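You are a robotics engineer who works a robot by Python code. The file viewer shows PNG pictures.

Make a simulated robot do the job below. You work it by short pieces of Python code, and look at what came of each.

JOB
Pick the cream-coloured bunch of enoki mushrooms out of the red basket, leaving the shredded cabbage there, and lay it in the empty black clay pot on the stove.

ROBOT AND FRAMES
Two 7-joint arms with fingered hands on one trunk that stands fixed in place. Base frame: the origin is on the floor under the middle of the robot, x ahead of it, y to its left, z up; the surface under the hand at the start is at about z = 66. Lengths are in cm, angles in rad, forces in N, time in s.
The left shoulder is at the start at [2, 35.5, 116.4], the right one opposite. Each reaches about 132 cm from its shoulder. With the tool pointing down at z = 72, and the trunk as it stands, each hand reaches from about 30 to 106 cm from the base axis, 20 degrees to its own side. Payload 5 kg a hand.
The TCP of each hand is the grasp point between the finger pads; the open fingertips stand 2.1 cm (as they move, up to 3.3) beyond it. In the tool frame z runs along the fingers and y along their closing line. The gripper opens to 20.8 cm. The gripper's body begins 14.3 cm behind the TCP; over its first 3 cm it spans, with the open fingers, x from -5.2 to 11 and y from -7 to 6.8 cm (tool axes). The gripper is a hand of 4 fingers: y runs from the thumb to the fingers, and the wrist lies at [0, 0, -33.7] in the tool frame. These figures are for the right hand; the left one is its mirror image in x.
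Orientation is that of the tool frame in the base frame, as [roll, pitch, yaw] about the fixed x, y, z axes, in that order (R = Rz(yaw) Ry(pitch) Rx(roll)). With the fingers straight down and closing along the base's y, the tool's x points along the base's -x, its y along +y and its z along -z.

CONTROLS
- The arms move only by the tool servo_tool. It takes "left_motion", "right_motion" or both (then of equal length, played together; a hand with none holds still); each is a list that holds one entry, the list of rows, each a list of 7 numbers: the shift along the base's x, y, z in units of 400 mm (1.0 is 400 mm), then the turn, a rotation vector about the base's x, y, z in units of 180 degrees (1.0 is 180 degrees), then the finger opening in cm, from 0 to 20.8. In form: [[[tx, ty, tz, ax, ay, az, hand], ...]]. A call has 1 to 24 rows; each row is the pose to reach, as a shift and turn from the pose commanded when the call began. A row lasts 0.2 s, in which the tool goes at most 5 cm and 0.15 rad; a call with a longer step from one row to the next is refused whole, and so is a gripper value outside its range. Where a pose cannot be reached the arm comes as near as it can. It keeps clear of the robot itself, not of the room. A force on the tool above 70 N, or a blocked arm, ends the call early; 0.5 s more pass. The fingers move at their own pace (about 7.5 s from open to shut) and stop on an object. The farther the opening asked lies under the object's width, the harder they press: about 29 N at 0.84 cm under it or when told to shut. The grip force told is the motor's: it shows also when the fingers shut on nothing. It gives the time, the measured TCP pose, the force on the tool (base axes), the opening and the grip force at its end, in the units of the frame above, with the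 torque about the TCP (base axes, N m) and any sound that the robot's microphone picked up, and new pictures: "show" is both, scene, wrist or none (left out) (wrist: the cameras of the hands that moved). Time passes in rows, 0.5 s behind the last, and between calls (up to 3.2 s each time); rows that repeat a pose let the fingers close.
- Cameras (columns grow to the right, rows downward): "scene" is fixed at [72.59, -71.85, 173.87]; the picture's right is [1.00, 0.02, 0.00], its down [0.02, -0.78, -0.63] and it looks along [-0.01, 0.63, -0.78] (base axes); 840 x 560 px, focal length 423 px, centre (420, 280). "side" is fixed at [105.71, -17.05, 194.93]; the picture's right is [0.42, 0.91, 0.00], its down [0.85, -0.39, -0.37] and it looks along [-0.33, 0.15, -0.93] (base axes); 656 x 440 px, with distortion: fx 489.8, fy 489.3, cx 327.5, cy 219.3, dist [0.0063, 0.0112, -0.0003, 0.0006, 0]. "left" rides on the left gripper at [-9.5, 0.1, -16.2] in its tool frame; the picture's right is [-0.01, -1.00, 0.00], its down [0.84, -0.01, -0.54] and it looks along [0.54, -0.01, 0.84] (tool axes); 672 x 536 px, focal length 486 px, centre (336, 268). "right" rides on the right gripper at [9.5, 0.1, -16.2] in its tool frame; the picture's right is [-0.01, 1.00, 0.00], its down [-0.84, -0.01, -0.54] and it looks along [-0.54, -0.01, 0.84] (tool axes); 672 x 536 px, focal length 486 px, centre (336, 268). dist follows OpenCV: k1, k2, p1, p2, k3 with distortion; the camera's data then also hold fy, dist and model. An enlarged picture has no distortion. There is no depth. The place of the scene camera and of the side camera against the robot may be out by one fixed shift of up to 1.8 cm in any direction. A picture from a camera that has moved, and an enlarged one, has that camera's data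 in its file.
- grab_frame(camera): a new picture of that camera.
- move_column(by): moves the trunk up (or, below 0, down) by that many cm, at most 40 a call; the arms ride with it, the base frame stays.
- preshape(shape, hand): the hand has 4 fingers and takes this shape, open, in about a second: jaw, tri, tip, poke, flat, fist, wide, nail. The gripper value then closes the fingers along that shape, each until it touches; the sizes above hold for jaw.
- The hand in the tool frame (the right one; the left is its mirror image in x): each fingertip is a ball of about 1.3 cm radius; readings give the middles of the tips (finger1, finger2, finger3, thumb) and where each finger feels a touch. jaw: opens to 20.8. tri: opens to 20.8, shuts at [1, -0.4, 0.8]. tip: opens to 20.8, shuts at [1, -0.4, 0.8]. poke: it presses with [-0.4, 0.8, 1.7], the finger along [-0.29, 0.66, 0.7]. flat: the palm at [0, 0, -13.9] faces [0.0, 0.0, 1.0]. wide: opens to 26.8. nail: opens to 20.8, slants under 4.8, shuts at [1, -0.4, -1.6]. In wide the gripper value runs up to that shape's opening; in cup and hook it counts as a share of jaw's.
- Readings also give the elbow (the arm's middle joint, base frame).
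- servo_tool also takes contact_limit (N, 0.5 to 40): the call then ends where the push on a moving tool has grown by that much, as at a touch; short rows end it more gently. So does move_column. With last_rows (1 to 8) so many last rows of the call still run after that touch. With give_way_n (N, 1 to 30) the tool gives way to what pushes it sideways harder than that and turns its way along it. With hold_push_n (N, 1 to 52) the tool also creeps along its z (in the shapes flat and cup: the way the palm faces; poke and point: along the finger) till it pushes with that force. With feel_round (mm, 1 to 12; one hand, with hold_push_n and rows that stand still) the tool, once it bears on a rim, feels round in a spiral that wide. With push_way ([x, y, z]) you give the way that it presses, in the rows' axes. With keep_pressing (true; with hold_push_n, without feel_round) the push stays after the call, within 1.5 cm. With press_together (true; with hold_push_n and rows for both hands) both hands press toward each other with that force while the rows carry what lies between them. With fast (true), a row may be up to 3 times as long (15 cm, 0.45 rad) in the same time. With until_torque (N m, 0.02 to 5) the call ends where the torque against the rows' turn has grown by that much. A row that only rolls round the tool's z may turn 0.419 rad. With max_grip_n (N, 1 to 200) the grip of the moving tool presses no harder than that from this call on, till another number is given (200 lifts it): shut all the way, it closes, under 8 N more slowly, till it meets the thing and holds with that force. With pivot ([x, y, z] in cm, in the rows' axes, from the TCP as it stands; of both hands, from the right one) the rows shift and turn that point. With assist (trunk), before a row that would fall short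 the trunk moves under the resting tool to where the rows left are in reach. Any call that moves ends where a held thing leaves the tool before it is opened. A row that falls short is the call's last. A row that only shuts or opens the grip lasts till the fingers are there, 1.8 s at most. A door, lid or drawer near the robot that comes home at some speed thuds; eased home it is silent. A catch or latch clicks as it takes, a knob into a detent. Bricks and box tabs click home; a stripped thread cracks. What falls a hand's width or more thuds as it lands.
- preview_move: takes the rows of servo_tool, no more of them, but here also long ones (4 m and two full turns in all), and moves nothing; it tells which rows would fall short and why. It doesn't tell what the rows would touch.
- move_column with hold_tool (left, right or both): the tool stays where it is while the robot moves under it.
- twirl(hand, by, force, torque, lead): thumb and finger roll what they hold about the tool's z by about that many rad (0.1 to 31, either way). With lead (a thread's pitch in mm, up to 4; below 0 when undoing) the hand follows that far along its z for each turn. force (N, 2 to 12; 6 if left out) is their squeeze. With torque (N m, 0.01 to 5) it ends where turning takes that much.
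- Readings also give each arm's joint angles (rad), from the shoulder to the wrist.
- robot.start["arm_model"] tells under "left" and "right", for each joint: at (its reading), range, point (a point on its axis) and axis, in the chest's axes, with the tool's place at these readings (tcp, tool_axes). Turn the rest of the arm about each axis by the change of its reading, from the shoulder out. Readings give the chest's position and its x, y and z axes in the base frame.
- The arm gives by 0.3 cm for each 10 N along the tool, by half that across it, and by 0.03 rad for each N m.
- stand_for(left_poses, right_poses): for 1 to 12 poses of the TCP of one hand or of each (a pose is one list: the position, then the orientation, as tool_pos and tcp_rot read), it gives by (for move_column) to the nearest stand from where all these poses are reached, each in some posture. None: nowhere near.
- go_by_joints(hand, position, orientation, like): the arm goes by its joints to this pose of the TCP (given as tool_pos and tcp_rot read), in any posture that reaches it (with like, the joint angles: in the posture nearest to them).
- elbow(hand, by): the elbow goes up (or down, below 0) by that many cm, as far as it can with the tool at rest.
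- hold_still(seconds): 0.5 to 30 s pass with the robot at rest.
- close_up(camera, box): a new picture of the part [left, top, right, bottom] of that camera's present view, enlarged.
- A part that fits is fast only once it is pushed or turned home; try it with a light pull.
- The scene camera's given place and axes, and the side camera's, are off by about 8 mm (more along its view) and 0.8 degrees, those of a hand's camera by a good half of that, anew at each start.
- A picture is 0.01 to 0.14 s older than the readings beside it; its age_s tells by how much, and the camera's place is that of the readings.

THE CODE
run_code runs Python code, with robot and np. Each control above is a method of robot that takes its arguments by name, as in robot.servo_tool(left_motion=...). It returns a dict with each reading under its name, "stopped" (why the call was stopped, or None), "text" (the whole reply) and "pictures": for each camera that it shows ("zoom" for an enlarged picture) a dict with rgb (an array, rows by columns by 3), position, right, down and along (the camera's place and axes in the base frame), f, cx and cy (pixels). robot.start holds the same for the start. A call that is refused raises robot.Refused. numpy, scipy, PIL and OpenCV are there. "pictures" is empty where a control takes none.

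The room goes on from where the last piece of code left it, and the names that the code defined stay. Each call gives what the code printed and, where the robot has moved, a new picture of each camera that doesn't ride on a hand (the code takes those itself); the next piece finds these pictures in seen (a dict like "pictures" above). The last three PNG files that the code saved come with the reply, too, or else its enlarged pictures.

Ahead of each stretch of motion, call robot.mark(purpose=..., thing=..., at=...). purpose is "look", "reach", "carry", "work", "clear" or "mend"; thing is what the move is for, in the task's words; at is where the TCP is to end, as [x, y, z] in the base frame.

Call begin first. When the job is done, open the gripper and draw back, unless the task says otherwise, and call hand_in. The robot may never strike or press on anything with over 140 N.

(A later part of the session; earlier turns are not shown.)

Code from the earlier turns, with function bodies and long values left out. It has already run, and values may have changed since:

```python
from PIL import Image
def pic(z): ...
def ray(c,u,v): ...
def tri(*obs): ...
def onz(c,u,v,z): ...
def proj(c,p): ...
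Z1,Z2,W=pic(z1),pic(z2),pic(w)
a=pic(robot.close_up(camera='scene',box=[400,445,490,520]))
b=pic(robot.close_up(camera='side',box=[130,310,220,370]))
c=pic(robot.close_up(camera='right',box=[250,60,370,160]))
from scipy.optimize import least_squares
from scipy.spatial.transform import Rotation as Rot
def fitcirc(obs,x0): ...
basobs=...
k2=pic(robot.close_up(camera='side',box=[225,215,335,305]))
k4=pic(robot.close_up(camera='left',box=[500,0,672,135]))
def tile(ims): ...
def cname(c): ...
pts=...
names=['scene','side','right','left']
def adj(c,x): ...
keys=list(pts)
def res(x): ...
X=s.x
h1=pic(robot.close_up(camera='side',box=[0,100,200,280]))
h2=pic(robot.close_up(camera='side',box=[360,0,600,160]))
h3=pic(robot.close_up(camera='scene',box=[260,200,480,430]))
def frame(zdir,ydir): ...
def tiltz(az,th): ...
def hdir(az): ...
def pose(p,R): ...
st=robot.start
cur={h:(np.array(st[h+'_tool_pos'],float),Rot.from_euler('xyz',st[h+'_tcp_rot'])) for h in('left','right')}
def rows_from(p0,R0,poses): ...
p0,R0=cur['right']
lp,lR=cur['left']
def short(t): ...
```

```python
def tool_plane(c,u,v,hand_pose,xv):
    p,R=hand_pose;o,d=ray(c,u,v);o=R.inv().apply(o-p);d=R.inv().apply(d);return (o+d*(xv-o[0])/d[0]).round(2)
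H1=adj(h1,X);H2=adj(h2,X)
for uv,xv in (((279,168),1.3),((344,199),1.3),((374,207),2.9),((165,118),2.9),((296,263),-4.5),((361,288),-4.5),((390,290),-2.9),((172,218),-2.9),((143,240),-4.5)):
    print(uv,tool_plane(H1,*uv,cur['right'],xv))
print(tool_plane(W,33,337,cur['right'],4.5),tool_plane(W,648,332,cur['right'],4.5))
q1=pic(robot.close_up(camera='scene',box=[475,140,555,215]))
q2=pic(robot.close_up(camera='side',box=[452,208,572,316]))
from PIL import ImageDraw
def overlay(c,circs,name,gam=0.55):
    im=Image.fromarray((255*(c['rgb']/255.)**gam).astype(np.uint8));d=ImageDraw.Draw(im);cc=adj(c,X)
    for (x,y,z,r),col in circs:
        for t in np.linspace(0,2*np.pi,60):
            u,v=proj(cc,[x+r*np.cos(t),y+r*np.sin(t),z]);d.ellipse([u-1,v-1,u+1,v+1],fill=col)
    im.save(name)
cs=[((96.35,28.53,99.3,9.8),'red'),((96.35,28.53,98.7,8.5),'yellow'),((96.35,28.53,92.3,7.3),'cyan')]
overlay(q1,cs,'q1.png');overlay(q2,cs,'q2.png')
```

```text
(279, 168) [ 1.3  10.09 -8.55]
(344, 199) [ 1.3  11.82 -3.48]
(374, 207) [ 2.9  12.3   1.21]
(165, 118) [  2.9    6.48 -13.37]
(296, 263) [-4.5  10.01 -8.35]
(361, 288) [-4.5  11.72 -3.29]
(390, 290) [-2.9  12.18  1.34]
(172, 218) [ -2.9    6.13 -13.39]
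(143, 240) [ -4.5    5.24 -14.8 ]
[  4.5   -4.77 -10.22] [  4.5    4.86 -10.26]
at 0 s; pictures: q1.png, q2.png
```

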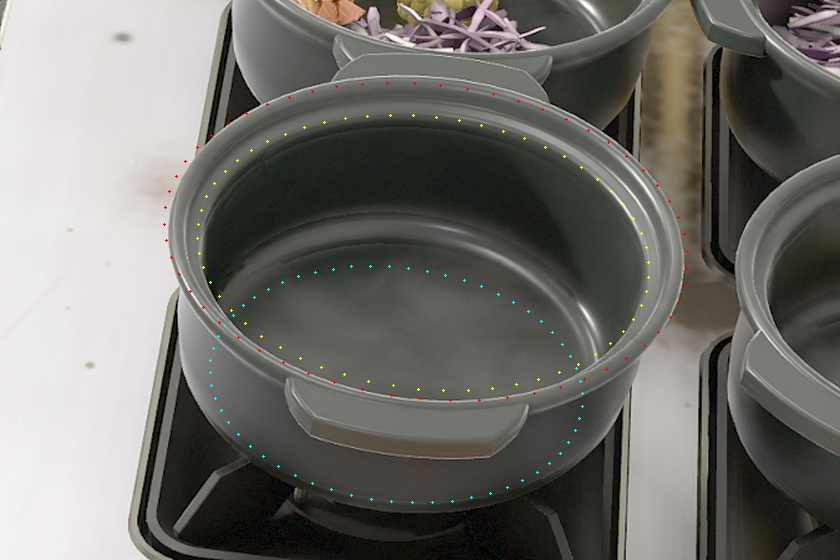

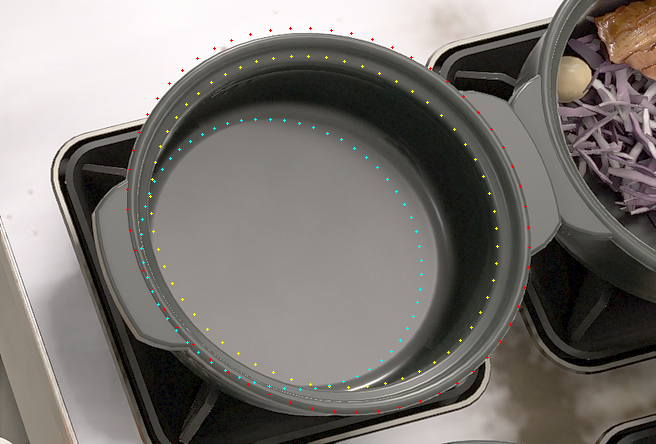

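```python
robot.mark(purpose='reach',thing='bunch of enoki mushrooms',at=[75.2,-45.5,70.5])
r=robot.preshape(shape='tip',hand='right')
print(r['text'])
h1b=pic(robot.close_up(camera='side',box=[0,100,200,280]))
h3b=pic(robot.close_up(camera='scene',box=[260,200,480,430]))
wb=pic(robot.grab_frame(camera='right'))
for n,v in (('h1',h1b),('h3',h3b),('w',wb)):
    Image.fromarray(v['rgb']).save(n+'.png')
```

```text
time: 0.9
left_tool_pos: [73.83, 21.26, 128.21]
left_tcp_rot: [3.14, 0.0, 3.022]
left_force: [-0.1, 0.0, 0.3]
left_torque: [0.01, 0.0, -0.01]
left_grip_width: 20.78
left_grip_force: 0.2
left_shape: jaw
left_fingertips: [[-2.91, 11.7, 0.76], [2.94, 11.71, 0.8], [2.82, -11.7, 0.71], [-2.86, -11.73, 0.82]]
left_joint angles: [2.169, 0.386, -1.63, 1.159, -1.114, 1.936, -0.85]
left_elbow: [42.69, 51.49, 143.73]
right_tool_pos: [66.41, -40.7, 126.98]
right_tcp_rot: [3.141, -0.001, 3.018]
right_force: [-0.2, 0.7, -0.2]
right_torque: [0.0, -0.04, -0.04]
right_grip_width: 20.8
right_grip_force: 0.0
right_shape: tip
right_fingertips: [[2.93, 11.67, 0.92], [-2.89, 11.6, 0.93], [-2.86, -11.63, 0.98], [2.87, -11.69, 0.82]]
right_joint angles: [2.201, 0.759, -1.611, 1.452, -1.14, 2.004, 2.473]
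right_elbow: [34.25, -67.74, 139.45]
trunk travel left (down, up): [-54.2, 7.9]
chest position: [0.05, 0.05, 116.41]
chest axes: [[1.0, 0.0, -0.0019], [0.0, 1.0, 0.0], [0.0019, 0.0, 1.0]]
at 1 s; pictures: scene, side, h1.png, h3.png, w.png
```

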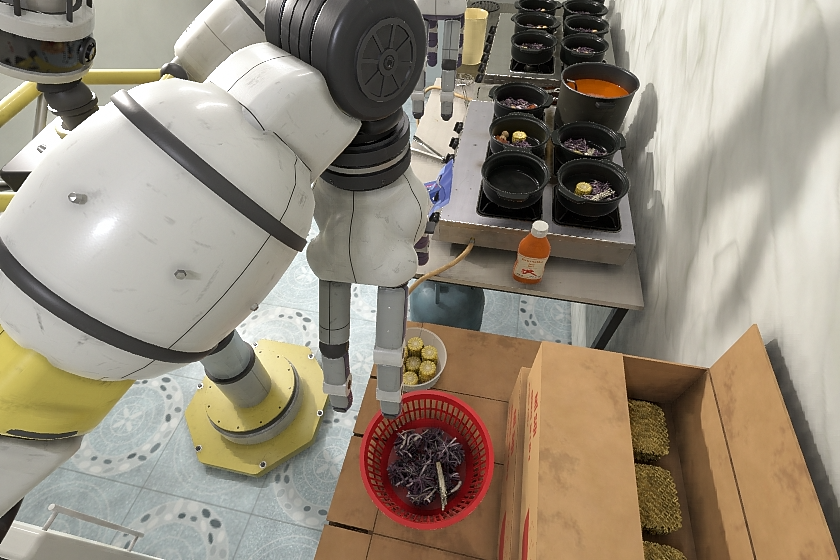

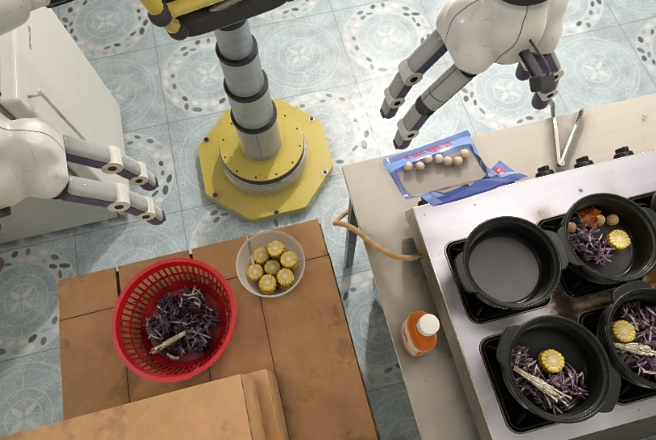

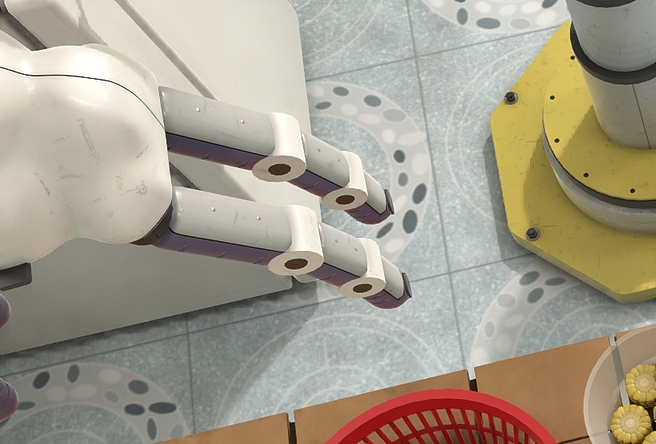

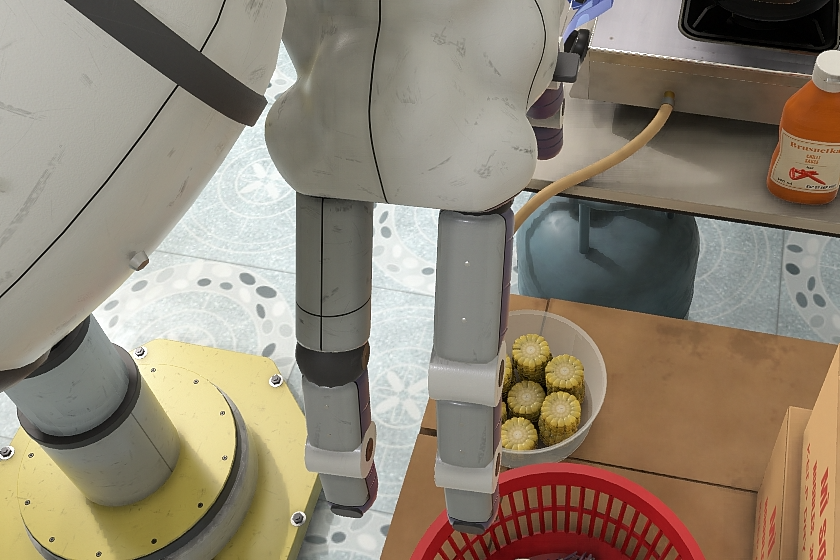

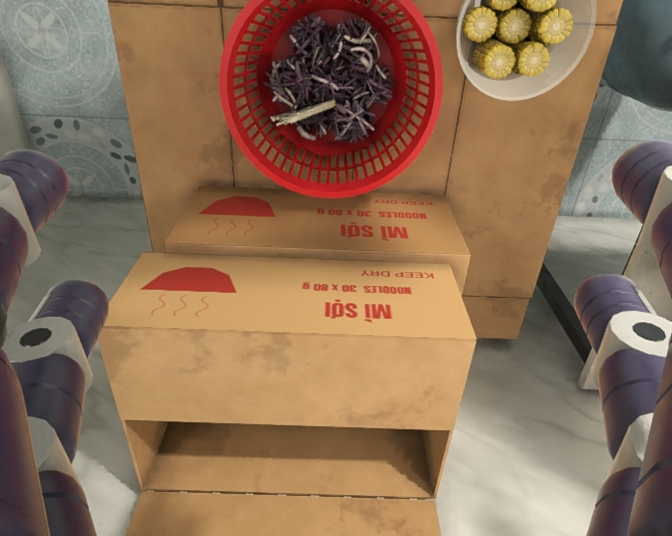

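```python
from scipy.spatial.transform import Slerp
cmd={h:cur[h] for h in cur}
def ease(n,a=0.25):
    t=(np.arange(n)+0.5)/n;v=np.minimum(1,np.minimum(t,1-t)/a);s=np.cumsum(v);return s/s[-1]
def line(P0,P1,n,g,a=0.25):
    sl=Slerp([0,1],Rot.concatenate([P0[1],P1[1]]))
    return [(np.array(P0[0])+(np.array(P1[0])-P0[0])*s,sl(min(s,1.0)),g) for s in ease(n,a)]
def brief(r,h='right'):
    print('stopped',r['stopped'],'t',r['time'])
    for k in('tool_pos','tcp_rot','force','torque','grip_width','grip_force','fingertips','joint angles','elbow'):print(' ',k,r[h+'_'+k])
    for l in r['text'].split('\n'):
        if not l.startswith(('left_','time','chest axes')) and not any(l.startswith('right_'+k) for k in('tool_pos','tcp_rot','force','torque','grip_width','grip_force','fingertips','joint angles','elbow')):print(' ',l)
def go(right=None,left=None,**kw):
    args={}
    for h,ps in(('right',right),('left',left)):
        if ps: args[h+'_motion']=[rows_from(*cmd[h],ps)]
    r=robot.servo_tool(**args,**kw)
    for h,ps in(('right',right),('left',left)):
        if ps:
            cmd[h]=(np.array(ps[-1][0],float),ps[-1][1]) if not r['stopped'] else (np.array(r[h+'_tool_pos'],float),Rot.from_euler('xyz',r[h+'_tcp_rot']))
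    return r
Rg=frame(tiltz(96,12),hdir(186))
Pg=np.array([75.2,-45.5,70.8])
Ppre=Pg-Rg.apply([0,0,1])*14
Rp=frame(tiltz(45,36),hdir(135))
r=robot.preview_move(right_motion=[rows_from(p0,R0,[(Ppre,Rg,4),(Pg,Rg,4),(Ppre,Rg,2),([82,-5,106],Rp,2),([96.3,28.5,104],Rp,2),([96.3,28.5,96],Rp,2)])],left_motion=[rows_from(lp,lR,[(lp,lR,20.8)]*3+[(lp+[-5,30,0],lR,20.8)]*3)])
print(r['text'])
sl=Slerp([0,1],Rot.concatenate([R0,Rg]))
Pm=(p0+(Ppre-p0)*0.45,sl(0.45))
if r['text'].startswith('every') or 'row 1' not in r['text']:
    r=go(right=line(cmd['right'],Pm,10,4.0),show='wrist');brief(r)
    w1=r['pictures']['right'];Image.fromarray(w1['rgb']).save('w.png')
```

```text
every row is in reach
left fingertips at the last pose, as now bent (base frame): [[73.0, 62.5, 127.4], [67.3, 63.2, 127.4], [64.5, 39.9, 127.4], [70.2, 39.2, 127.4]]
right fingertips at the last pose, as now bent (base frame): [[86.8, 35.4, 93.6], [90.1, 38.7, 97.0], [106.5, 22.3, 97.0], [103.2, 18.9, 93.7]]
stopped None t 3.4
  tool_pos [70.47, -44.23, 107.96]
  tcp_rot [3.092, 0.096, -2.457]
  force [-0.6, 0.0, 0.0]
  torque [0.01, -0.01, -0.02]
  grip_width 4.87
  grip_force 6.9
  fingertips [[2.89, 3.34, 0.86], [-2.95, 3.53, 0.8], [-2.94, -3.37, 0.78], [2.88, -4.03, 0.77]]
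  joint angles [2.091, 0.932, -1.796, 1.632, -1.204, 1.649, 1.583]
  elbow [31.56, -74.22, 131.79]
  right_shape: tip
  right joints allow a turn about the tool's z of: [1.396, -4.538]
  trunk travel left (down, up): [-54.2, 7.9]
  chest position: [0.1, -0.01, 116.33]
at 3 s; pictures: scene, side, w.png
```

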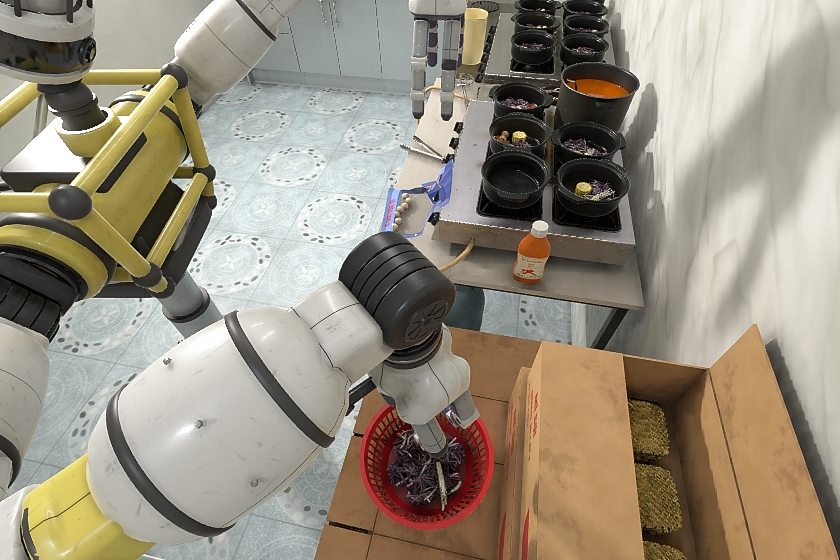

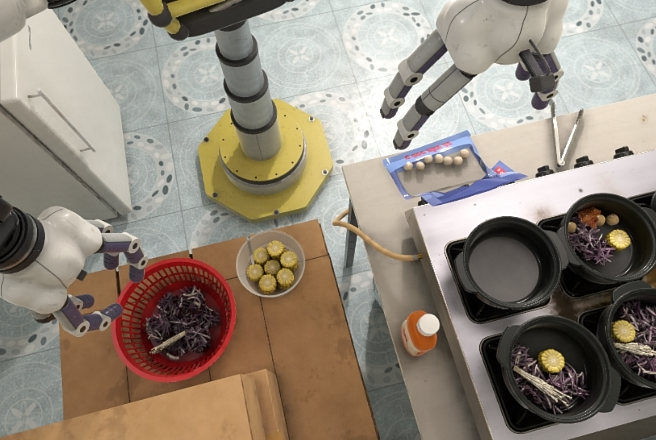

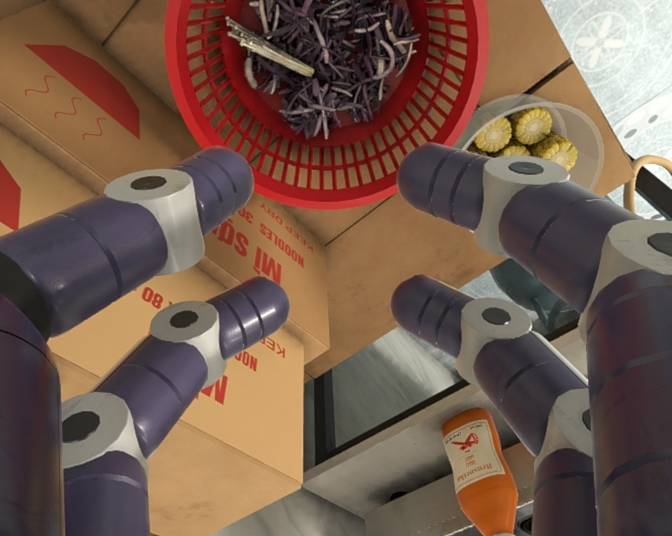

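```python
r=robot.grab_frame(camera='right');w1=pic(r);print(r['text'])
hp=(np.array([70.47,-44.23,107.96]),Rot.from_euler('xyz',[3.092,0.096,-2.457]))
c1=pic(robot.close_up(camera='right',box=[195,0,365,135]))
c1b=pic(robot.close_up(camera='right',box=[450,80,620,215]))
h1b=pic(robot.close_up(camera='side',box=[0,195,180,345]))
for n,v in (('w',w1),('c1',c1)):
    Image.fromarray(v['rgb']).save(n+'.png')
Image.fromarray(tile([c1b['rgb'],h1b['rgb']])).save('h1.png')
for uv,xv in (((147,182),4.35),((526,167),4.35),((665,243),4.45),((184,319),-1.45),((496,316),-1.45),((80,425),-1.35),((595,420),-1.35)):
    print(uv,tool_plane(w1,*uv,hp,xv))
```

```text
taken
(147, 182) [ 4.35 -5.04 -3.91]
(526, 167) [ 4.35  5.37 -3.26]
(665, 243) [ 4.45  6.64 -7.76]
(184, 319) [-1.45 -5.47 -2.52]
(496, 316) [-1.45  5.65 -2.59]
(80, 425) [-1.35 -7.08 -7.26]
(595, 420) [-1.35  7.01 -7.31]
at 3 s; pictures: w.png, c1.png, h1.png
```

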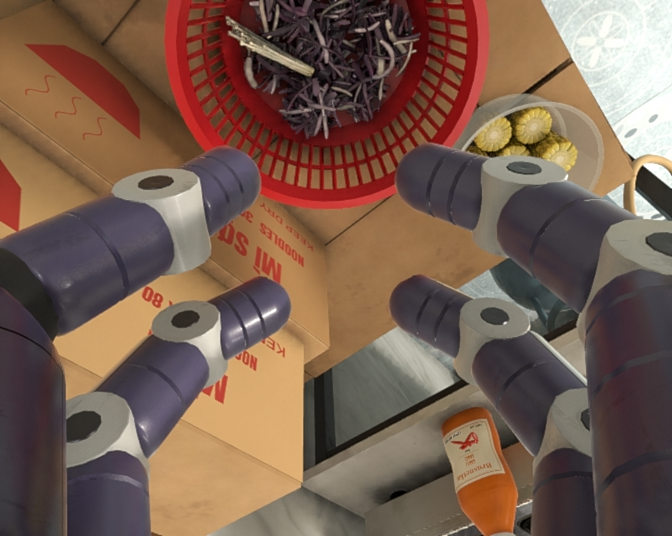

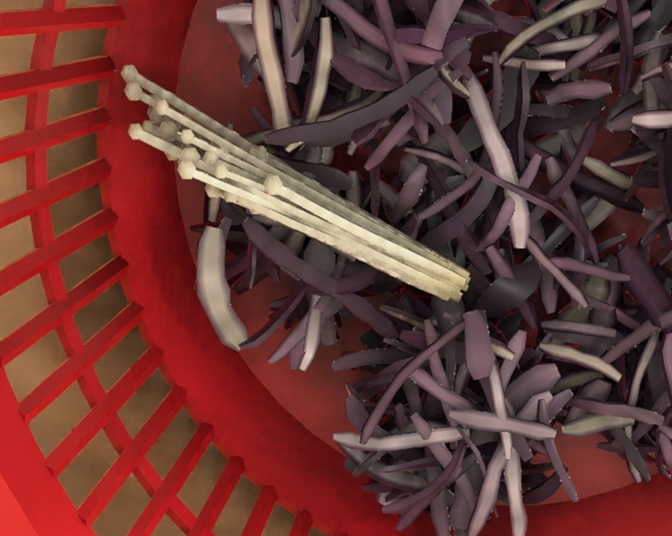

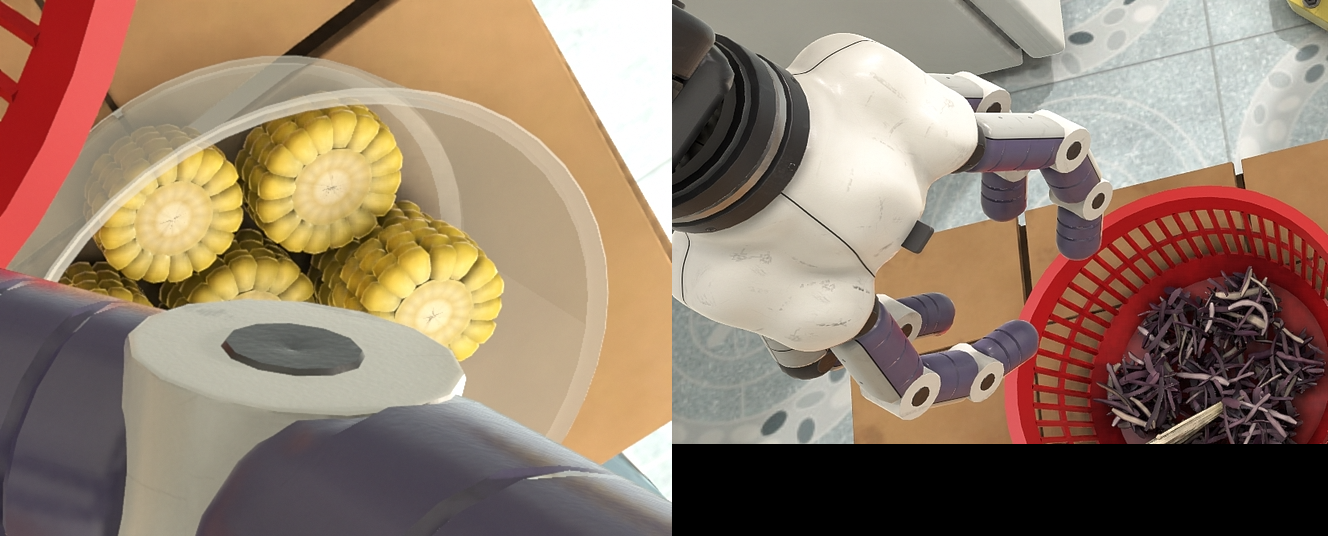

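```python
# bundle adjustment, hand camera error kept in the camera's own frame
def cname(c):
    for n in ('scene','side','left'):
        if np.linalg.norm(c['position']-robot.start['pictures'][n]['position'])<0.5: return n
    return 'right'
def adj(c,x):
    i=names.index(cname(c));B=np.column_stack([c['right'],c['down'],c['along']])
    t=B@x[6*i:6*i+3];R=Rot.from_rotvec(B@x[6*i+3:6*i+6]).as_matrix()
    d=dict(c);d['position']=c['position']+t
    for k in('right','down','along'):d[k]=R@c[k]
    return d
pts['knob'].append((c1,273,185));pts['tip'].append((c1,129,73));pts['root'].append((c1,465,286))
pts['k2']=[(a,429,441),(b,163,317),(c,160,346),(c1,135,131)]
pts['k3']=[(a,419,378),(b,190,286),(c,205,340),(c1,186,169)]
pts['E'].append((c1b,172,219))
pts['F']=[(k2,232,197),(k4,390,329),(c1b,330,187)]
pts['A']=[(k2,306,162),(k4,305,341),(c1b,432,316)]
pts['white_end']=[(a,312,114),(b,415,108),(c,486,156),(c1,521,246)]
pts['fatpurple']=[(a,385,85),(b,423,157),(c,505,260),(c1,479,345)]
pts['white2']=[(a,538,274),(b,354,352),(c,363,419),(c1,236,342)]
def BA():
    global keys,X,PT
    keys=list(pts)
    x0=np.concatenate([np.zeros(24)]+[tri(*pts[k])[0] for k in keys])
    s=least_squares(res,x0,loss='soft_l1');X=s.x
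    print(s.cost,X[:24].reshape(4,6).round(3))
    PT={k:X[24+3*j:27+3*j] for j,k in enumerate(keys)}
    for k in keys:print(k,PT[k].round(2),tri(*[(adj(c_,X),u,v) for c_,u,v in pts[k]])[1])
BA()
print('pot',fitcirc([(adj(c_,X),p) for c_,p in [(q1,[(168,225),(683,250),(430,77),(460,402),(240,122),(620,145),(220,327),(640,338)]),(q2,[(127,200),(530,240),(310,33),(345,415),(180,85),(465,95),(475,360),(190,345)])]],[92,28,100,10]))
print('basket',fitcirc([(adj(c_,X),p) for c_,p in basobs],[72,-42,77,14]))
```

```text
15.896952446213097 [[-4.010e-01  4.960e-01  9.690e-01  1.000e-03 -1.100e-02  9.000e-03]
 [-1.020e-01  1.790e-01  1.004e+00 -7.000e-03 -4.000e-03  1.000e-03]
 [-1.800e-01 -2.020e-01 -1.540e-01  5.000e-03 -3.000e-03 -1.000e-03]
 [ 1.460e-01 -1.400e-02 -1.540e-01  2.000e-03  4.000e-03 -0.000e+00]]
ctr [ 67.76 -16.33  68.68] [0.01, 0.04, 0.02, 0.04]
B [ 68.11 -11.66  71.13] [0.01, 0.07, 0.03, 0.04]
C [ 71.98 -14.3   71.16] [0.02, 0.04, 0.04, 0.09]
D [ 71.61 -18.97  71.14] [0.03, 0.04, 0.03, 0.01]
E [ 66.94 -20.89  68.76] [0.02, 0.02, 0.06, 0.02, 0.02]
knob [ 74.87 -47.87  70.77] [0.01, 0.0, 0.02, 0.02]
tip [ 75.31 -52.07  68.92] [0.01, 0.0, 0.02, 0.02]
root [ 74.26 -42.35  69.42] [0.06, 0.17, 0.06, 0.12]
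cart1 [ 93.34 -29.31 102.27] [0.01, 0.01]
cart2 [ 92.87 -26.24  86.09] [0.06, 0.06]
spot1 [79.82 31.55 89.73] [0.02, 0.02]
spot2 [84.11 32.09 89.69] [0.08, 0.08]
stovec [74.24 17.85 88.29] [0.53, 0.84, 0.55]
tablec [53.27 10.62 79.25] [0.05, 0.05]
boxc [58.51  0.89 63.84] [0.01, 0.01]
cap [99.66  6.6  98.72] [0.14, 0.14]
k2 [ 76.   -51.25  70.42] [0.02, 0.02, 0.01, 0.02]
k3 [ 75.7  -49.82  71.56] [0.01, 0.02, 0.01, 0.02]
F [ 63.36 -17.89  68.84] [0.05, 0.07, 0.02]
A [ 63.93 -13.61  71.23] [0.05, 0.04, 0.04]
white_end [ 72.54 -41.64  68.79] [0.06, 0.03, 0.02, 0.03]
fatpurple [ 74.79 -41.43  71.12] [0.04, 0.02, 0.02, 0.03]
white2 [ 79.42 -46.2   68.52] [0.05, 0.04, 0.06, 0.06]
pot (array([95.69, 27.35, 99.78,  9.63]), np.float64(0.41))
basket (array([ 71.61, -42.38,  76.39,  14.68]), np.float64(0.17))
at 3 s; pictures: none, as the robot has not moved
```

```python
import cv2
def sweep(views,x0=68,x1=81,y0=-54,y1=-36,st=0.05,zs=np.arange(64.5,73.5,0.1),win=9):
    xs=np.arange(x0,x1,st);ys=np.arange(y1,y0,-st);GX,GY=np.meshgrid(xs,ys)
    best=np.full(GX.shape,1e9);Z=np.zeros(GX.shape);col=np.zeros(GX.shape+(3,))
    vs=[adj(v,X) for v in views]
    for z in zs:
        ims=[];rg=[]
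        for v in vs:
            Q=np.stack([GX,GY,np.full(GX.shape,z)],-1)-v['position'];dep=Q@v['along']
            U=(v['cx']+v['f']*(Q@v['right'])/dep).astype(np.float32);V=(v['cy']+v['f']*(Q@v['down'])/dep).astype(np.float32)
            im=cv2.remap(v['rgb'],U,V,cv2.INTER_LINEAR).astype(np.float32);rg.append(im)
            g=np.log(im.mean(-1)+15);m=cv2.blur(g,(win,win));sd=np.sqrt(np.maximum(cv2.blur(g*g,(win,win))-m*m,0)+0.002)
            ims.append((g,m,sd))
        cost=0;n=0
        for i in range(len(vs)):
            for j in range(i):
                cost=cost+1-(cv2.blur(ims[i][0]*ims[j][0],(win,win))-ims[i][1]*ims[j][1])/(ims[i][2]*ims[j][2])+0.6*np.abs(ims[i][1]-ims[j][1]);n+=1
        cost=cv2.blur(cost/n,(5,5));m=cost<best;best[m]=cost[m];Z[m]=z;col[m]=np.mean(rg,0)[m]
    return xs,ys,Z,col,best
xs,ys,Zm,col,best=sweep([a,b,c,c1])
def showmap():
    cm=cv2.applyColorMap(np.clip((Zm-66)/6.5*255,0,255).astype(np.uint8),cv2.COLORMAP_JET)[...,::-1].copy();cm[best>0.75]=0
    im=Image.fromarray(tile([col.astype(np.uint8),cm])).resize((len(xs)*2*2,len(ys)*2));im.save('map.png')
    print('      '+' '.join('%5.1f'%x for x in xs[50:220:10]))
    for i in range(0,len(ys),10):
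        print('%6.1f'%ys[i],' '.join(('%5.1f'%np.median(Zm[max(i-2,0):i+3,j-2:j+3]) if best[i,j]<0.75 else '    .') for j in range(50,220,10)))
showmap()
```

```text
70.5  71.0  71.5  72.0  72.5  73.0  73.5  74.0  74.5  75.0  75.5  76.0  76.5  77.0  77.5  78.0  78.5
 -36.0     .     .     .     .     .     .     .     .     .     .     .     .     .     .     .     .     .
 -36.5     .     .     .     .     .     .     .     .     .     .     .     .     .     .     .     .     .
 -37.0     .     .     .     .     .     .     .     .     .     .     .     .     .     .     .     .     .
 -37.5     .     .     .     .     .     .     .     .     .     .     .     .     .     .     .     .     .
 -38.0     .     .     .     .     .     .     .     .  68.1     .     .     .     .     .     .     .     .
 -38.5     .  68.0  68.7  68.0  68.1  68.5  68.7  68.8     .     .     .     .     .     .     .  70.3     .
 -39.0     .  68.5  69.0  67.8  67.9     .  68.4  68.9  70.1  70.6     .  71.2  71.1  70.9  70.9  70.9     .
 -39.5     .     .  69.0  68.2  69.0  68.4  68.2  69.3  70.2  70.4     .  71.2  71.3  70.9  70.9  70.7  70.6
 -40.0  67.6  67.5  68.7  68.9  68.9  68.1  68.2     .  70.3  70.4  71.2  71.2  71.2  70.8  70.9  70.7  70.9
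 -40.5  67.7     .  68.5  68.8  68.8  68.5  68.7  70.4  70.6  70.7  71.1  71.0  71.1  70.8  70.7  70.7  70.6
 -41.0  68.0  68.1  68.7  67.8  68.8  68.8  68.5     .  70.8     .  71.3  70.2  70.9  70.6  70.6  70.7  70.8
 -41.5  68.3  68.5  68.4  68.0  68.7  68.7  68.7  70.7  71.1  71.5     .  70.5  70.9     .  70.6  70.7  70.8
 -42.0  68.3  68.8  68.9  68.8  68.8  68.8  68.7     .     .  71.1  70.9  70.6  70.8     .     .  70.3  70.7
 -42.5  68.5  68.6  68.9  68.9  68.9  68.8     .  69.4  69.7     .  70.9  71.0  71.0  70.9  71.0  71.0  71.0
 -43.0  68.7  68.9  69.0  68.6  68.5  68.5  68.5  69.4  69.8  69.4     .  70.2     .     .     .     .  70.6
 -43.5  68.8  69.0  69.1  68.6  68.5  68.5  68.5  69.5  70.0  69.5  68.8  68.8  68.7     .  68.7  68.8     .
 -44.0  69.0  69.1  68.8  68.3  67.9  68.5  68.5  69.6  70.0  69.5  68.6  68.2  68.8     .  68.0  68.1     .
 -44.5  69.1  69.1  68.6  68.4  68.3  68.2  68.4  69.7  70.1  69.8  69.4  69.1  68.9  68.5  68.1  68.8  68.9
 -45.0  69.3  70.0  68.4  68.3  68.4  68.3  68.5  69.8  70.3  70.2  69.4  68.4  69.1  68.6  68.7  68.8  68.8
 -45.5  70.1  70.2  70.6     .     .     .  68.0     .  70.5  70.3  69.4  68.4  69.1  68.9  68.7  68.7  68.8
 -46.0  70.5  70.6  70.6  70.6  70.5  70.3  68.7  68.7  70.6  70.5  69.3  68.6  68.9     .     .     .     .
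 -46.5  70.8  70.8  70.8  70.5  70.5     .  68.9  68.7  70.7  70.6  70.0  68.7     .  68.0  68.0  66.8     .
 -47.0  70.7  70.6  70.9  70.9  70.9     .     .     .  70.2  70.7  70.7  68.7  69.1  68.8  68.7     .  68.8
 -47.5  70.7  70.5  70.9     .  70.8     .  69.7     .  70.2  70.8  70.8  69.5  68.9     .  68.6  68.7  68.9
 -48.0  70.7  70.5  70.9  70.9  70.8  71.0  70.8  70.7  70.1  70.8  70.9  70.2  69.0  68.4  68.7  69.0  69.2
 -48.5  70.7  71.0  71.1  71.1  71.1  70.8  70.9  71.1  69.8  71.2  71.1  70.1     .  68.4  69.0  69.1     .
 -49.0  70.8  71.2  71.1  71.0  71.0  70.8  70.7     .  70.5  71.3  71.3  70.4     .     .     .  66.5  66.5
 -49.5     .  71.2  71.1  71.0  70.9  70.5     .     .     .  70.9  71.5  70.8     .     .  66.5  66.4  66.1
 -50.0     .     .  71.2  71.0  70.7  70.3     .     .     .  70.9  71.1  70.9     .  70.4  66.5  66.8  67.3
 -50.5     .     .     .  70.9  70.2     .     .     .     .  70.4  70.4  70.4     .     .  66.9     .  68.2
 -51.0     .     .     .  71.0  71.0     .     .     .     .  69.0     .  70.4     .  68.5     .     .  68.2
 -51.5     .     .     .     .     .     .     .  66.5     .  69.0  69.6  70.5     .     .  68.2     .  68.6
 -52.0     .     .     .     .     .     .     .     .     .  69.0  69.4  65.1     .     .  68.3     .     .
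 -52.5     .     .     .     .     .     .     .     .     .     .  68.4     .     .     .     .     .  67.8
 -53.0     .     .     .     .     .     .     .     .     .     .     .     .     .  67.0  67.4     .  70.8
 -53.5     .     .     .     .     .     .     .     .     .     .     .  67.6     .     .  70.8     .     .
at 3 s; pictures: map.png
```

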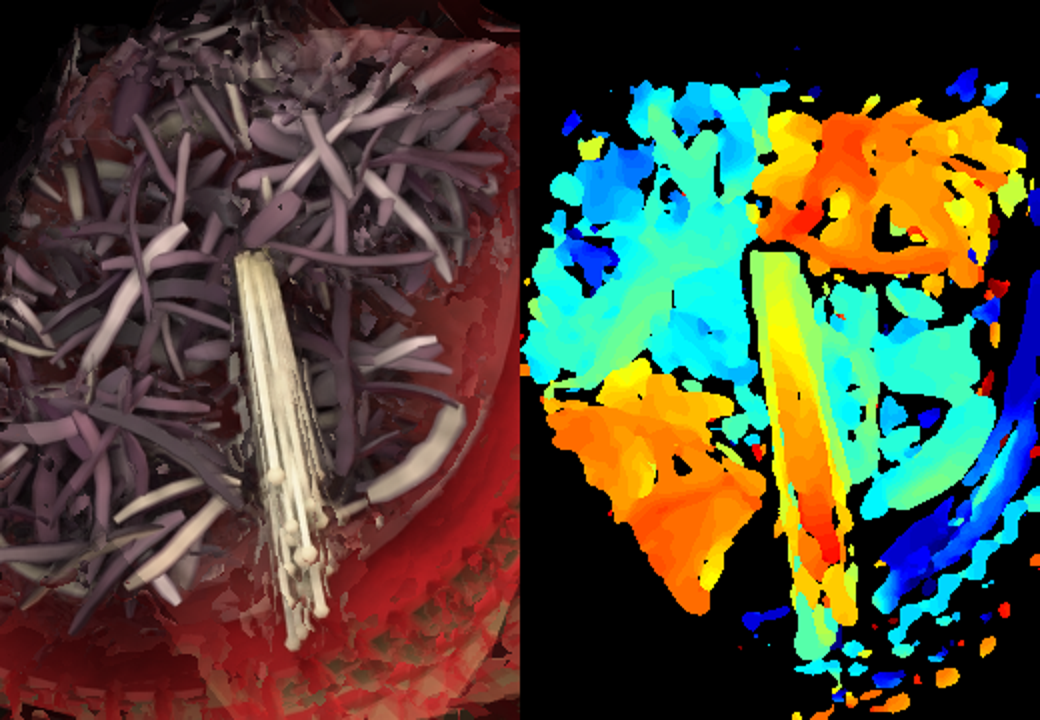

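```python
def hand_spheres(g):
    t=1.3+g/2;S_=[]
    for x in(2.9,-2.9):
        for s in(1,-1):
            J=np.array([[t,0.8],[t+2.25,-2.7],[6.0+0.28*g,-7.4],[4.5,-15.5]]);Rr=[1.3,1.55,1.85,1.8]
            for i in range(3):
                for u in np.linspace(0,1,7):
                    q=J[i]*(1-u)+J[i+1]*u;S_.append([x,s*q[0],q[1],Rr[i]*(1-u)+Rr[i+1]*u])
    for y in(-1.5,0,1.5):
        for x in(5,7,9.5):S_.append([x,y,-16.2,2.0])
    for y in(-4.5,0,4.5):
        for x in(-2.6,2.6):S_.append([x,y,-16.5,3.0])
    return np.array(S_)
def prof_dist(P,c,prof):
    q=np.column_stack([np.hypot(P[:,0]-c[0],P[:,1]-c[1]),P[:,2]]);d=np.full(len(q),1e9);prof=np.array(prof,float)
    for A_,B_ in zip(prof[:-1],prof[1:]):
        t=np.clip((q-A_)@(B_-A_)/((B_-A_)@(B_-A_)),0,1);d=np.minimum(d,np.linalg.norm(q-A_-t[:,None]*(B_-A_),axis=1))
    return d
POT=np.array([95.7,27.4]);potprof=[(7.2,93.3),(8.0,94.3),(8.1,99.2),(8.9,99.4),(9.0,100.1),(9.6,100.1),(11.5,99.6)]
BAS=np.array([71.6,-42.4]);basprof=[(10.3,66.3),(13.6,76.6),(14.7,76.6)]
def clear(p,R,g,c,prof):
    Sx=hand_spheres(g);P=R.apply(Sx[:,:3])+p;d=prof_dist(P,c,prof)-Sx[:,3];i=d.argmin();return round(d[i],2),Sx[i,:3].round(1)
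PIN=np.array([2.9,0,0.8])
for ph in(25,28,31,34):
    R=frame(tiltz(92,ph),hdir(182));p=np.array([74.62,-44.4,70.0])-R.apply(PIN)
    print('basket',ph,clear(p,R,3,BAS,basprof),'other pair',(p+R.apply([-2.9,0,0.8])).round(1))
for off in(0,1,2,3):
  for hz in(94.8,95.5,96.3):
    for th in np.arange(28,50,0.5):
        R=frame(tiltz(45,th),hdir(135));p=np.array([*POT,hz])+hdir(45)*off-R.apply(PIN)
        wr=p+R.apply([0,0,-33.7])
        if wr@hdir(45)<69.0:break
    print('pot',off,hz,th,clear(p,R,3,POT,potprof))
```

```text
basket 25 (np.float64(0.63), array([ 2.9, -6.8, -7.4])) other pair [ 74.4 -39.1  72.5]
basket 28 (np.float64(0.39), array([ 2.9, -6.8, -7.4])) other pair [ 74.4 -39.3  72.7]
basket 31 (np.float64(0.13), array([ 2.9, -6.8, -7.4])) other pair [ 74.4 -39.4  73. ]
basket 34 (np.float64(-0.13), array([ 2.9, -6.8, -7.4])) other pair [ 74.5 -39.6  73.2]
pot 0 94.8 36.5 (np.float64(-0.58), array([ 2.9,  6.2, -5.8]))
pot 0 95.5 36.5 (np.float64(-0.13), array([ 2.9,  5.9, -5.1]))
pot 0 96.3 36.5 (np.float64(0.41), array([ 2.9,  5.6, -4.3]))
pot 1 94.8 38.5 (np.float64(-0.38), array([ 2.9, -6.2, -5.8]))
pot 1 95.5 38.5 (np.float64(0.11), array([ 2.9, -6.2, -5.8]))
pot 1 96.3 38.5 (np.float64(0.61), array([ 2.9,  5.9, -5.1]))
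pot 2 94.8 40.5 (np.float64(-0.22), array([ 2.9,  6.5, -6.6]))
pot 2 95.5 40.5 (np.float64(-0.19), array([-2.9,  2.8,  0.8]))
pot 2 96.3 40.5 (np.float64(0.1), array([-2.9,  2.8,  0.8]))
pot 3 94.8 42.5 (np.float64(-1.01), array([-2.9,  2.8,  0.8]))
pot 3 95.5 42.5 (np.float64(-0.93), array([-2.9,  2.8,  0.8]))
pot 3 96.3 42.5 (np.float64(-0.24), array([-2.9,  2.8,  0.8]))
at 3 s; pictures: none, as the robot has not moved
```

```python
Rg=Rot.from_rotvec(-np.radians(3)*hdir(95))*frame(tiltz(95,25),hdir(185))
print(Rg.as_matrix().round(3))
pin=np.array([74.55,-44.05,69.8]);Pg=pin-Rg.apply(PIN)
print(Pg,clear(Pg,Rg,2.8,BAS,basprof))
robot.mark(purpose='reach',thing='bunch of enoki mushrooms',at=[float(v) for v in Pg.round(1)])
Ppre=Pg+[0,0,6]
r=go(right=line(cmd['right'],(Ppre,Rg),14,2.8),show='wrist');brief(r)
w2=pic(robot.grab_frame(camera='right'));Image.fromarray(w2['rgb']).save('w.png')
print([proj(adj(w2,X),PT[k]) for k in('root','knob','k3')])
```

```text
[[ 0.101 -0.995  0.01 ]
 [-0.901 -0.087  0.425]
 [-0.422 -0.052 -0.905]]
[ 74.24869601 -41.77741453  71.74796591] (np.float64(1.27), array([ 2.9, -6.8, -7.4]))
stopped None t 6.7
  tool_pos [74.23, -41.65, 77.63]
  tcp_rot [-3.084, 0.438, -1.459]
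  force [0.2, 0.5, 0.8]
  torque [-0.01, -0.02, 0.02]
  grip_width 2.87
  grip_force 0.0
  fingertips [[2.81, 2.67, 0.76], [-2.99, 2.7, 0.79], [-2.88, -2.72, 0.75], [2.86, -2.73, 0.8]]
  joint angles [1.59, 1.011, -1.759, 1.552, -1.157, 1.18, 0.326]
  elbow [32.27, -76.96, 116.37]
  right_shape: tip
  right joints allow a turn about the tool's z of: [2.967, -3.316]
  trunk travel left (down, up): [-54.2, 7.9]
  chest position: [0.03, 0.09, 116.48]
[array([352.3, 102.9]), array([349.9,  -0. ]), array([328.9, -50.7])]
at 7 s; pictures: scene, side, w.png
```

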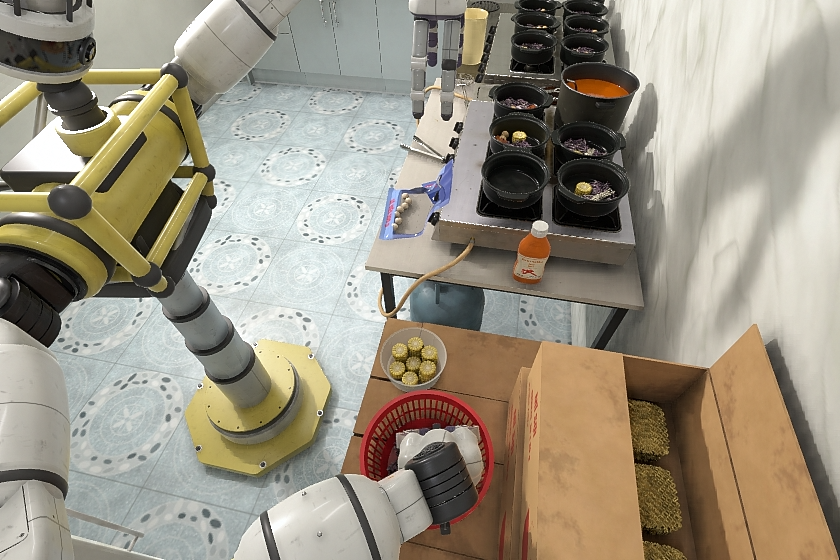

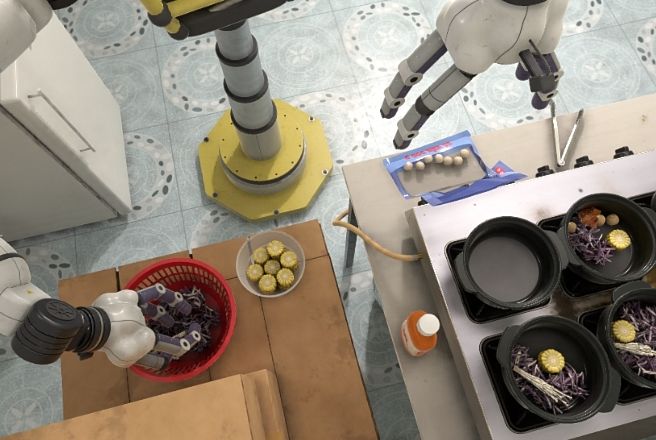

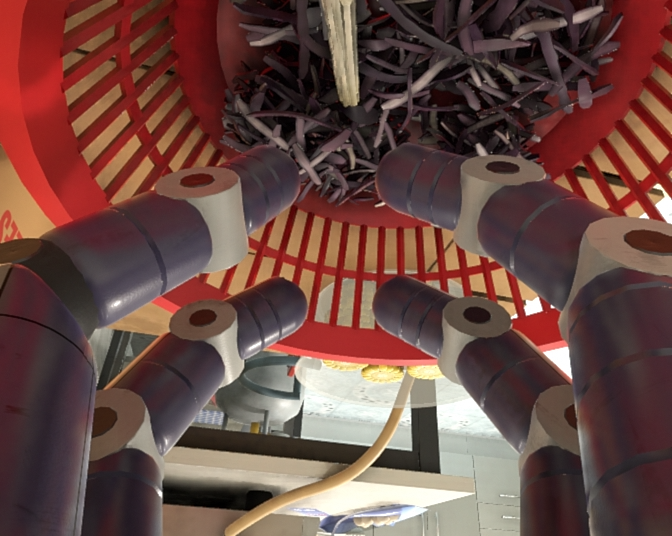

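```python
c2=pic(robot.close_up(camera='right',box=[220,0,490,215]))
hp=(np.array(r['right_tool_pos']),Rot.from_euler('xyz',r['right_tcp_rot']))
im=Image.fromarray((255*(c2['rgb']/255.)**0.7).astype(np.uint8));d=ImageDraw.Draw(im);C2=adj(c2,X)
for k in('root','white_end','fatpurple','white2'):
    u,v=proj(C2,PT[k]);print(k,u,v);d.ellipse([u-3,v-3,u+3,v+3],outline='lime')
for t in r['right_fingertips']:
    P=hp[0]+hp[1].apply(t);u,v=proj(C2,P);rr=1.3*C2['f']/((P-C2['position'])@C2['along']);d.ellipse([u-rr,v-rr,u+rr,v+rr],outline='cyan')
    P=Pg+Rg.apply(t);u,v=proj(C2,P);rr=1.3*C2['f']/((P-C2['position'])@C2['along']);d.ellipse([u-rr,v-rr,u+rr,v+rr],outline='yellow')
im.save('c2.png')
```

```text
root 329.3 256.1
white_end 413.4 272.7
fatpurple 293.1 353.3
white2 42.8 -1.2
at 7 s; pictures: c2.png
```

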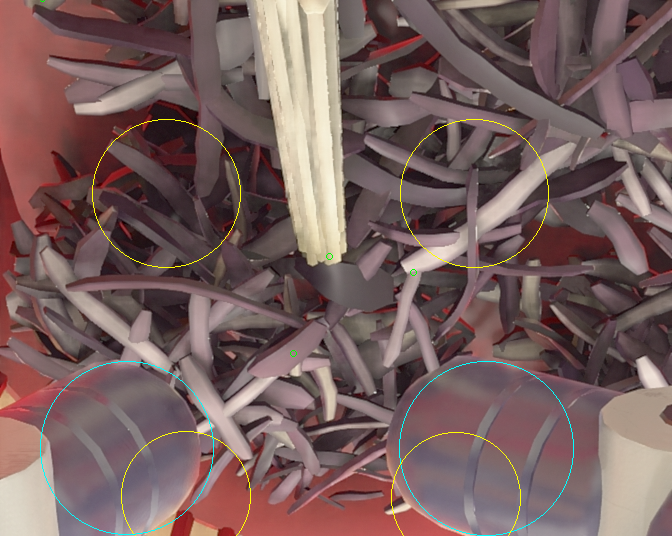

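```python
Pg=Pg+[0.0,-0.2,0.05]
r=go(right=line(cmd['right'],(Pg,Rg),14,2.8,a=0.35),contact_limit=3.0,show='wrist');brief(r)
c3=pic(robot.close_up(camera='right',box=[190,20,490,260]))
Image.fromarray((255*(c3['rgb']/255.)**0.7).astype(np.uint8)).save('c3.png')
s3=pic(robot.close_up(camera='side',box=[105,265,245,385]));Image.fromarray(s3['rgb']).save('s3.png')
print(Pg)
```

```text
stopped stopped in row 11 (right hand): the force on the tool changed by as much as was asked; the commanded pose now lies on the row's line, as far along as the tool got t 9.7
  tool_pos [74.29, -42.11, 73.67]
  tcp_rot [-3.082, 0.436, -1.462]
  force [1.2, 0.8, 0.3]
  torque [0.02, 0.0, 0.01]
  grip_width 2.87
  grip_force 0.1
  fingertips [[2.81, 2.67, 0.76], [-2.99, 2.7, 0.79], [-2.88, -2.72, 0.75], [2.86, -2.73, 0.8]]
  joint angles [1.534, 1.004, -1.761, 1.534, -1.176, 1.134, 0.304]
  elbow [32.53, -76.83, 114.38]
  right_shape: tip
  right joints allow a turn about the tool's z of: [2.793, -3.316]
  trunk travel left (down, up): [-54.2, 7.9]
  chest position: [0.06, 0.07, 116.48]
  stopped in row 11 (right hand): the force on the tool changed by as much as was asked; the commanded pose now lies on the row's line, as far along as the tool got
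[ 74.24869601 -41.97741453  71.79796591]
at 10 s; pictures: scene, side, c3.png, s3.png
```

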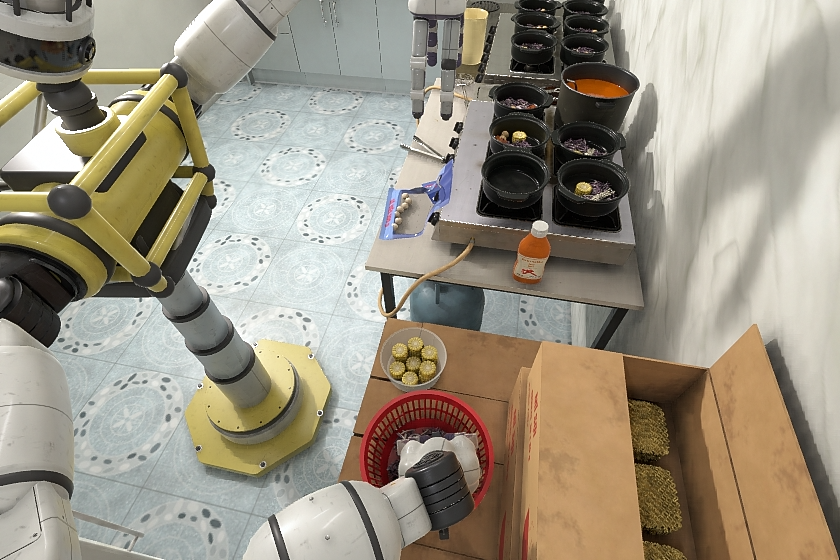

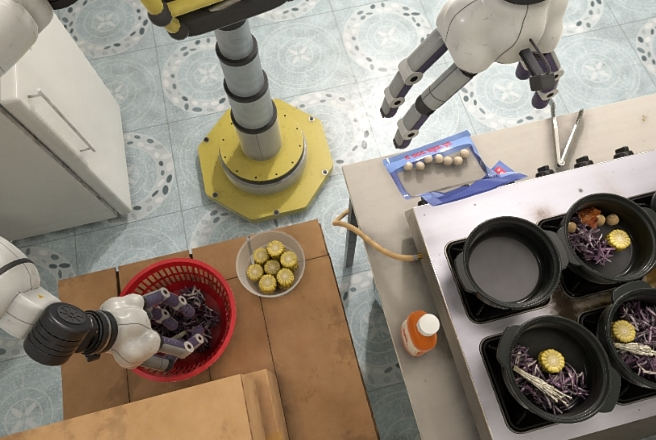

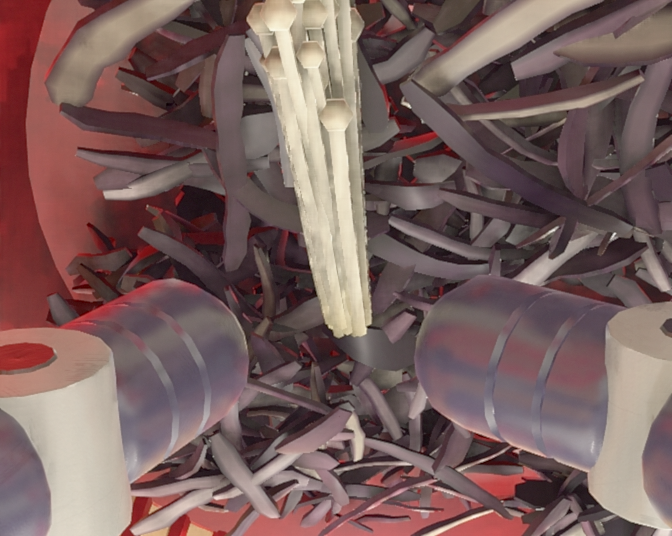

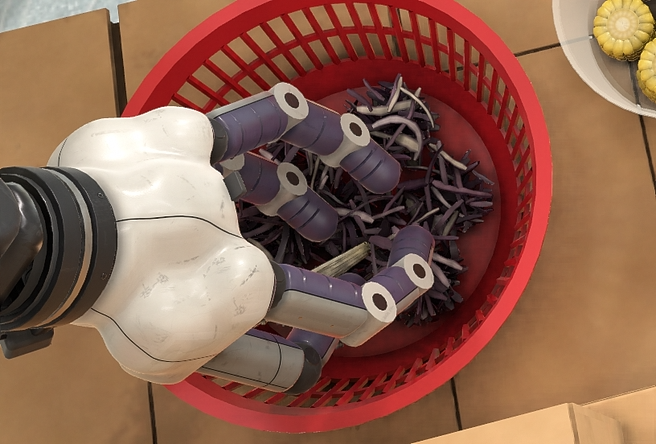

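```python
print(r['text'])
C3=adj(c3,X)
im=Image.fromarray((255*(c3['rgb']/255.)**0.7).astype(np.uint8));d=ImageDraw.Draw(im)
ex={'darkA':tri((adj(a,X),236,246),(adj(c,X),301,107),(adj(c1,X),434,72)),'darkB':tri((adj(a,X),361,335),(adj(c,X),241,265),(adj(c1,X),268,139)),'purp':tri((adj(a,X),533,120),(adj(c,X),486,408),(adj(c1,X),364,441))}
print(ex)
for P in [PT[k] for k in('root','white_end','fatpurple','white2','knob','k3')]+[v[0] for v in ex.values()]:
    u,v=proj(C3,P);d.ellipse([u-3,v-3,u+3,v+3],outline='lime')
for t in r['right_fingertips']:
    P=Pg+Rg.apply(t);print(P.round(2));u,v=proj(C3,P);rr=1.3*C3['f']/((P-C3['position'])@C3['along']);d.ellipse([u-rr,v-rr,u+rr,v+rr],outline='yellow')
im.save('c3.png')
z2b=pic(robot.close_up(camera='side',box=[105,250,245,390]))
Image.fromarray((z2b['rgb']//2+Z2['rgb']//2)).save('blend.png')
```

```text
time: 9.7
left_tool_pos: [73.85, 21.24, 128.2]
left_tcp_rot: [3.14, 0.002, 3.022]
left_force: [0.1, -0.8, 0.4]
left_torque: [0.02, 0.04, -0.02]
left_grip_width: 20.78
left_grip_force: 0.1
left_shape: jaw
left_fingertips: [[-2.91, 11.7, 0.76], [2.94, 11.71, 0.8], [2.82, -11.7, 0.71], [-2.86, -11.73, 0.82]]
left_joint angles: [2.169, 0.387, -1.63, 1.161, -1.114, 1.936, -0.85]
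left_elbow: [42.26, 51.34, 143.81]
right_tool_pos: [74.29, -42.11, 73.67]
right_tcp_rot: [-3.082, 0.436, -1.462]
right_force: [1.2, 0.8, 0.3]
right_torque: [0.02, 0.0, 0.01]
right_grip_width: 2.87
right_grip_force: 0.1
right_shape: tip
right_fingertips: [[2.81, 2.67, 0.76], [-2.99, 2.7, 0.79], [-2.88, -2.72, 0.75], [2.86, -2.73, 0.8]]
right_joint angles: [1.534, 1.004, -1.761, 1.534, -1.176, 1.134, 0.304]
right_elbow: [32.53, -76.83, 114.38]
right joints allow a turn about the tool's z of: [2.793, -3.316]
trunk travel left (down, up): [-54.2, 7.9]
chest position: [0.06, 0.07, 116.48]
chest axes: [[1.0, 0.0, -0.0022], [0.0, 1.0, 0.0001], [0.0022, -0.0001, 1.0]]
stopped in row 11 (right hand): the force on the tool changed by as much as was asked; the commanded pose now lies on the row's line, as far along as the tool got
{'darkA': (array([ 70.23, -46.22,  71.04]), [0.03, 0.04, 0.02]), 'darkB': (array([ 74.01, -48.57,  70.95]), [0.01, 0.01, 0.02]), 'purp': (array([ 79.11, -42.31,  70.35]), [0.26, 0.25, 0.16])}
[ 71.88 -44.42  69.78]
[ 71.27 -39.18  72.2 ]
[ 76.67 -38.83  72.48]
[ 77.26 -43.98  70.01]
at 10 s; pictures: c3.png, blend.png
```

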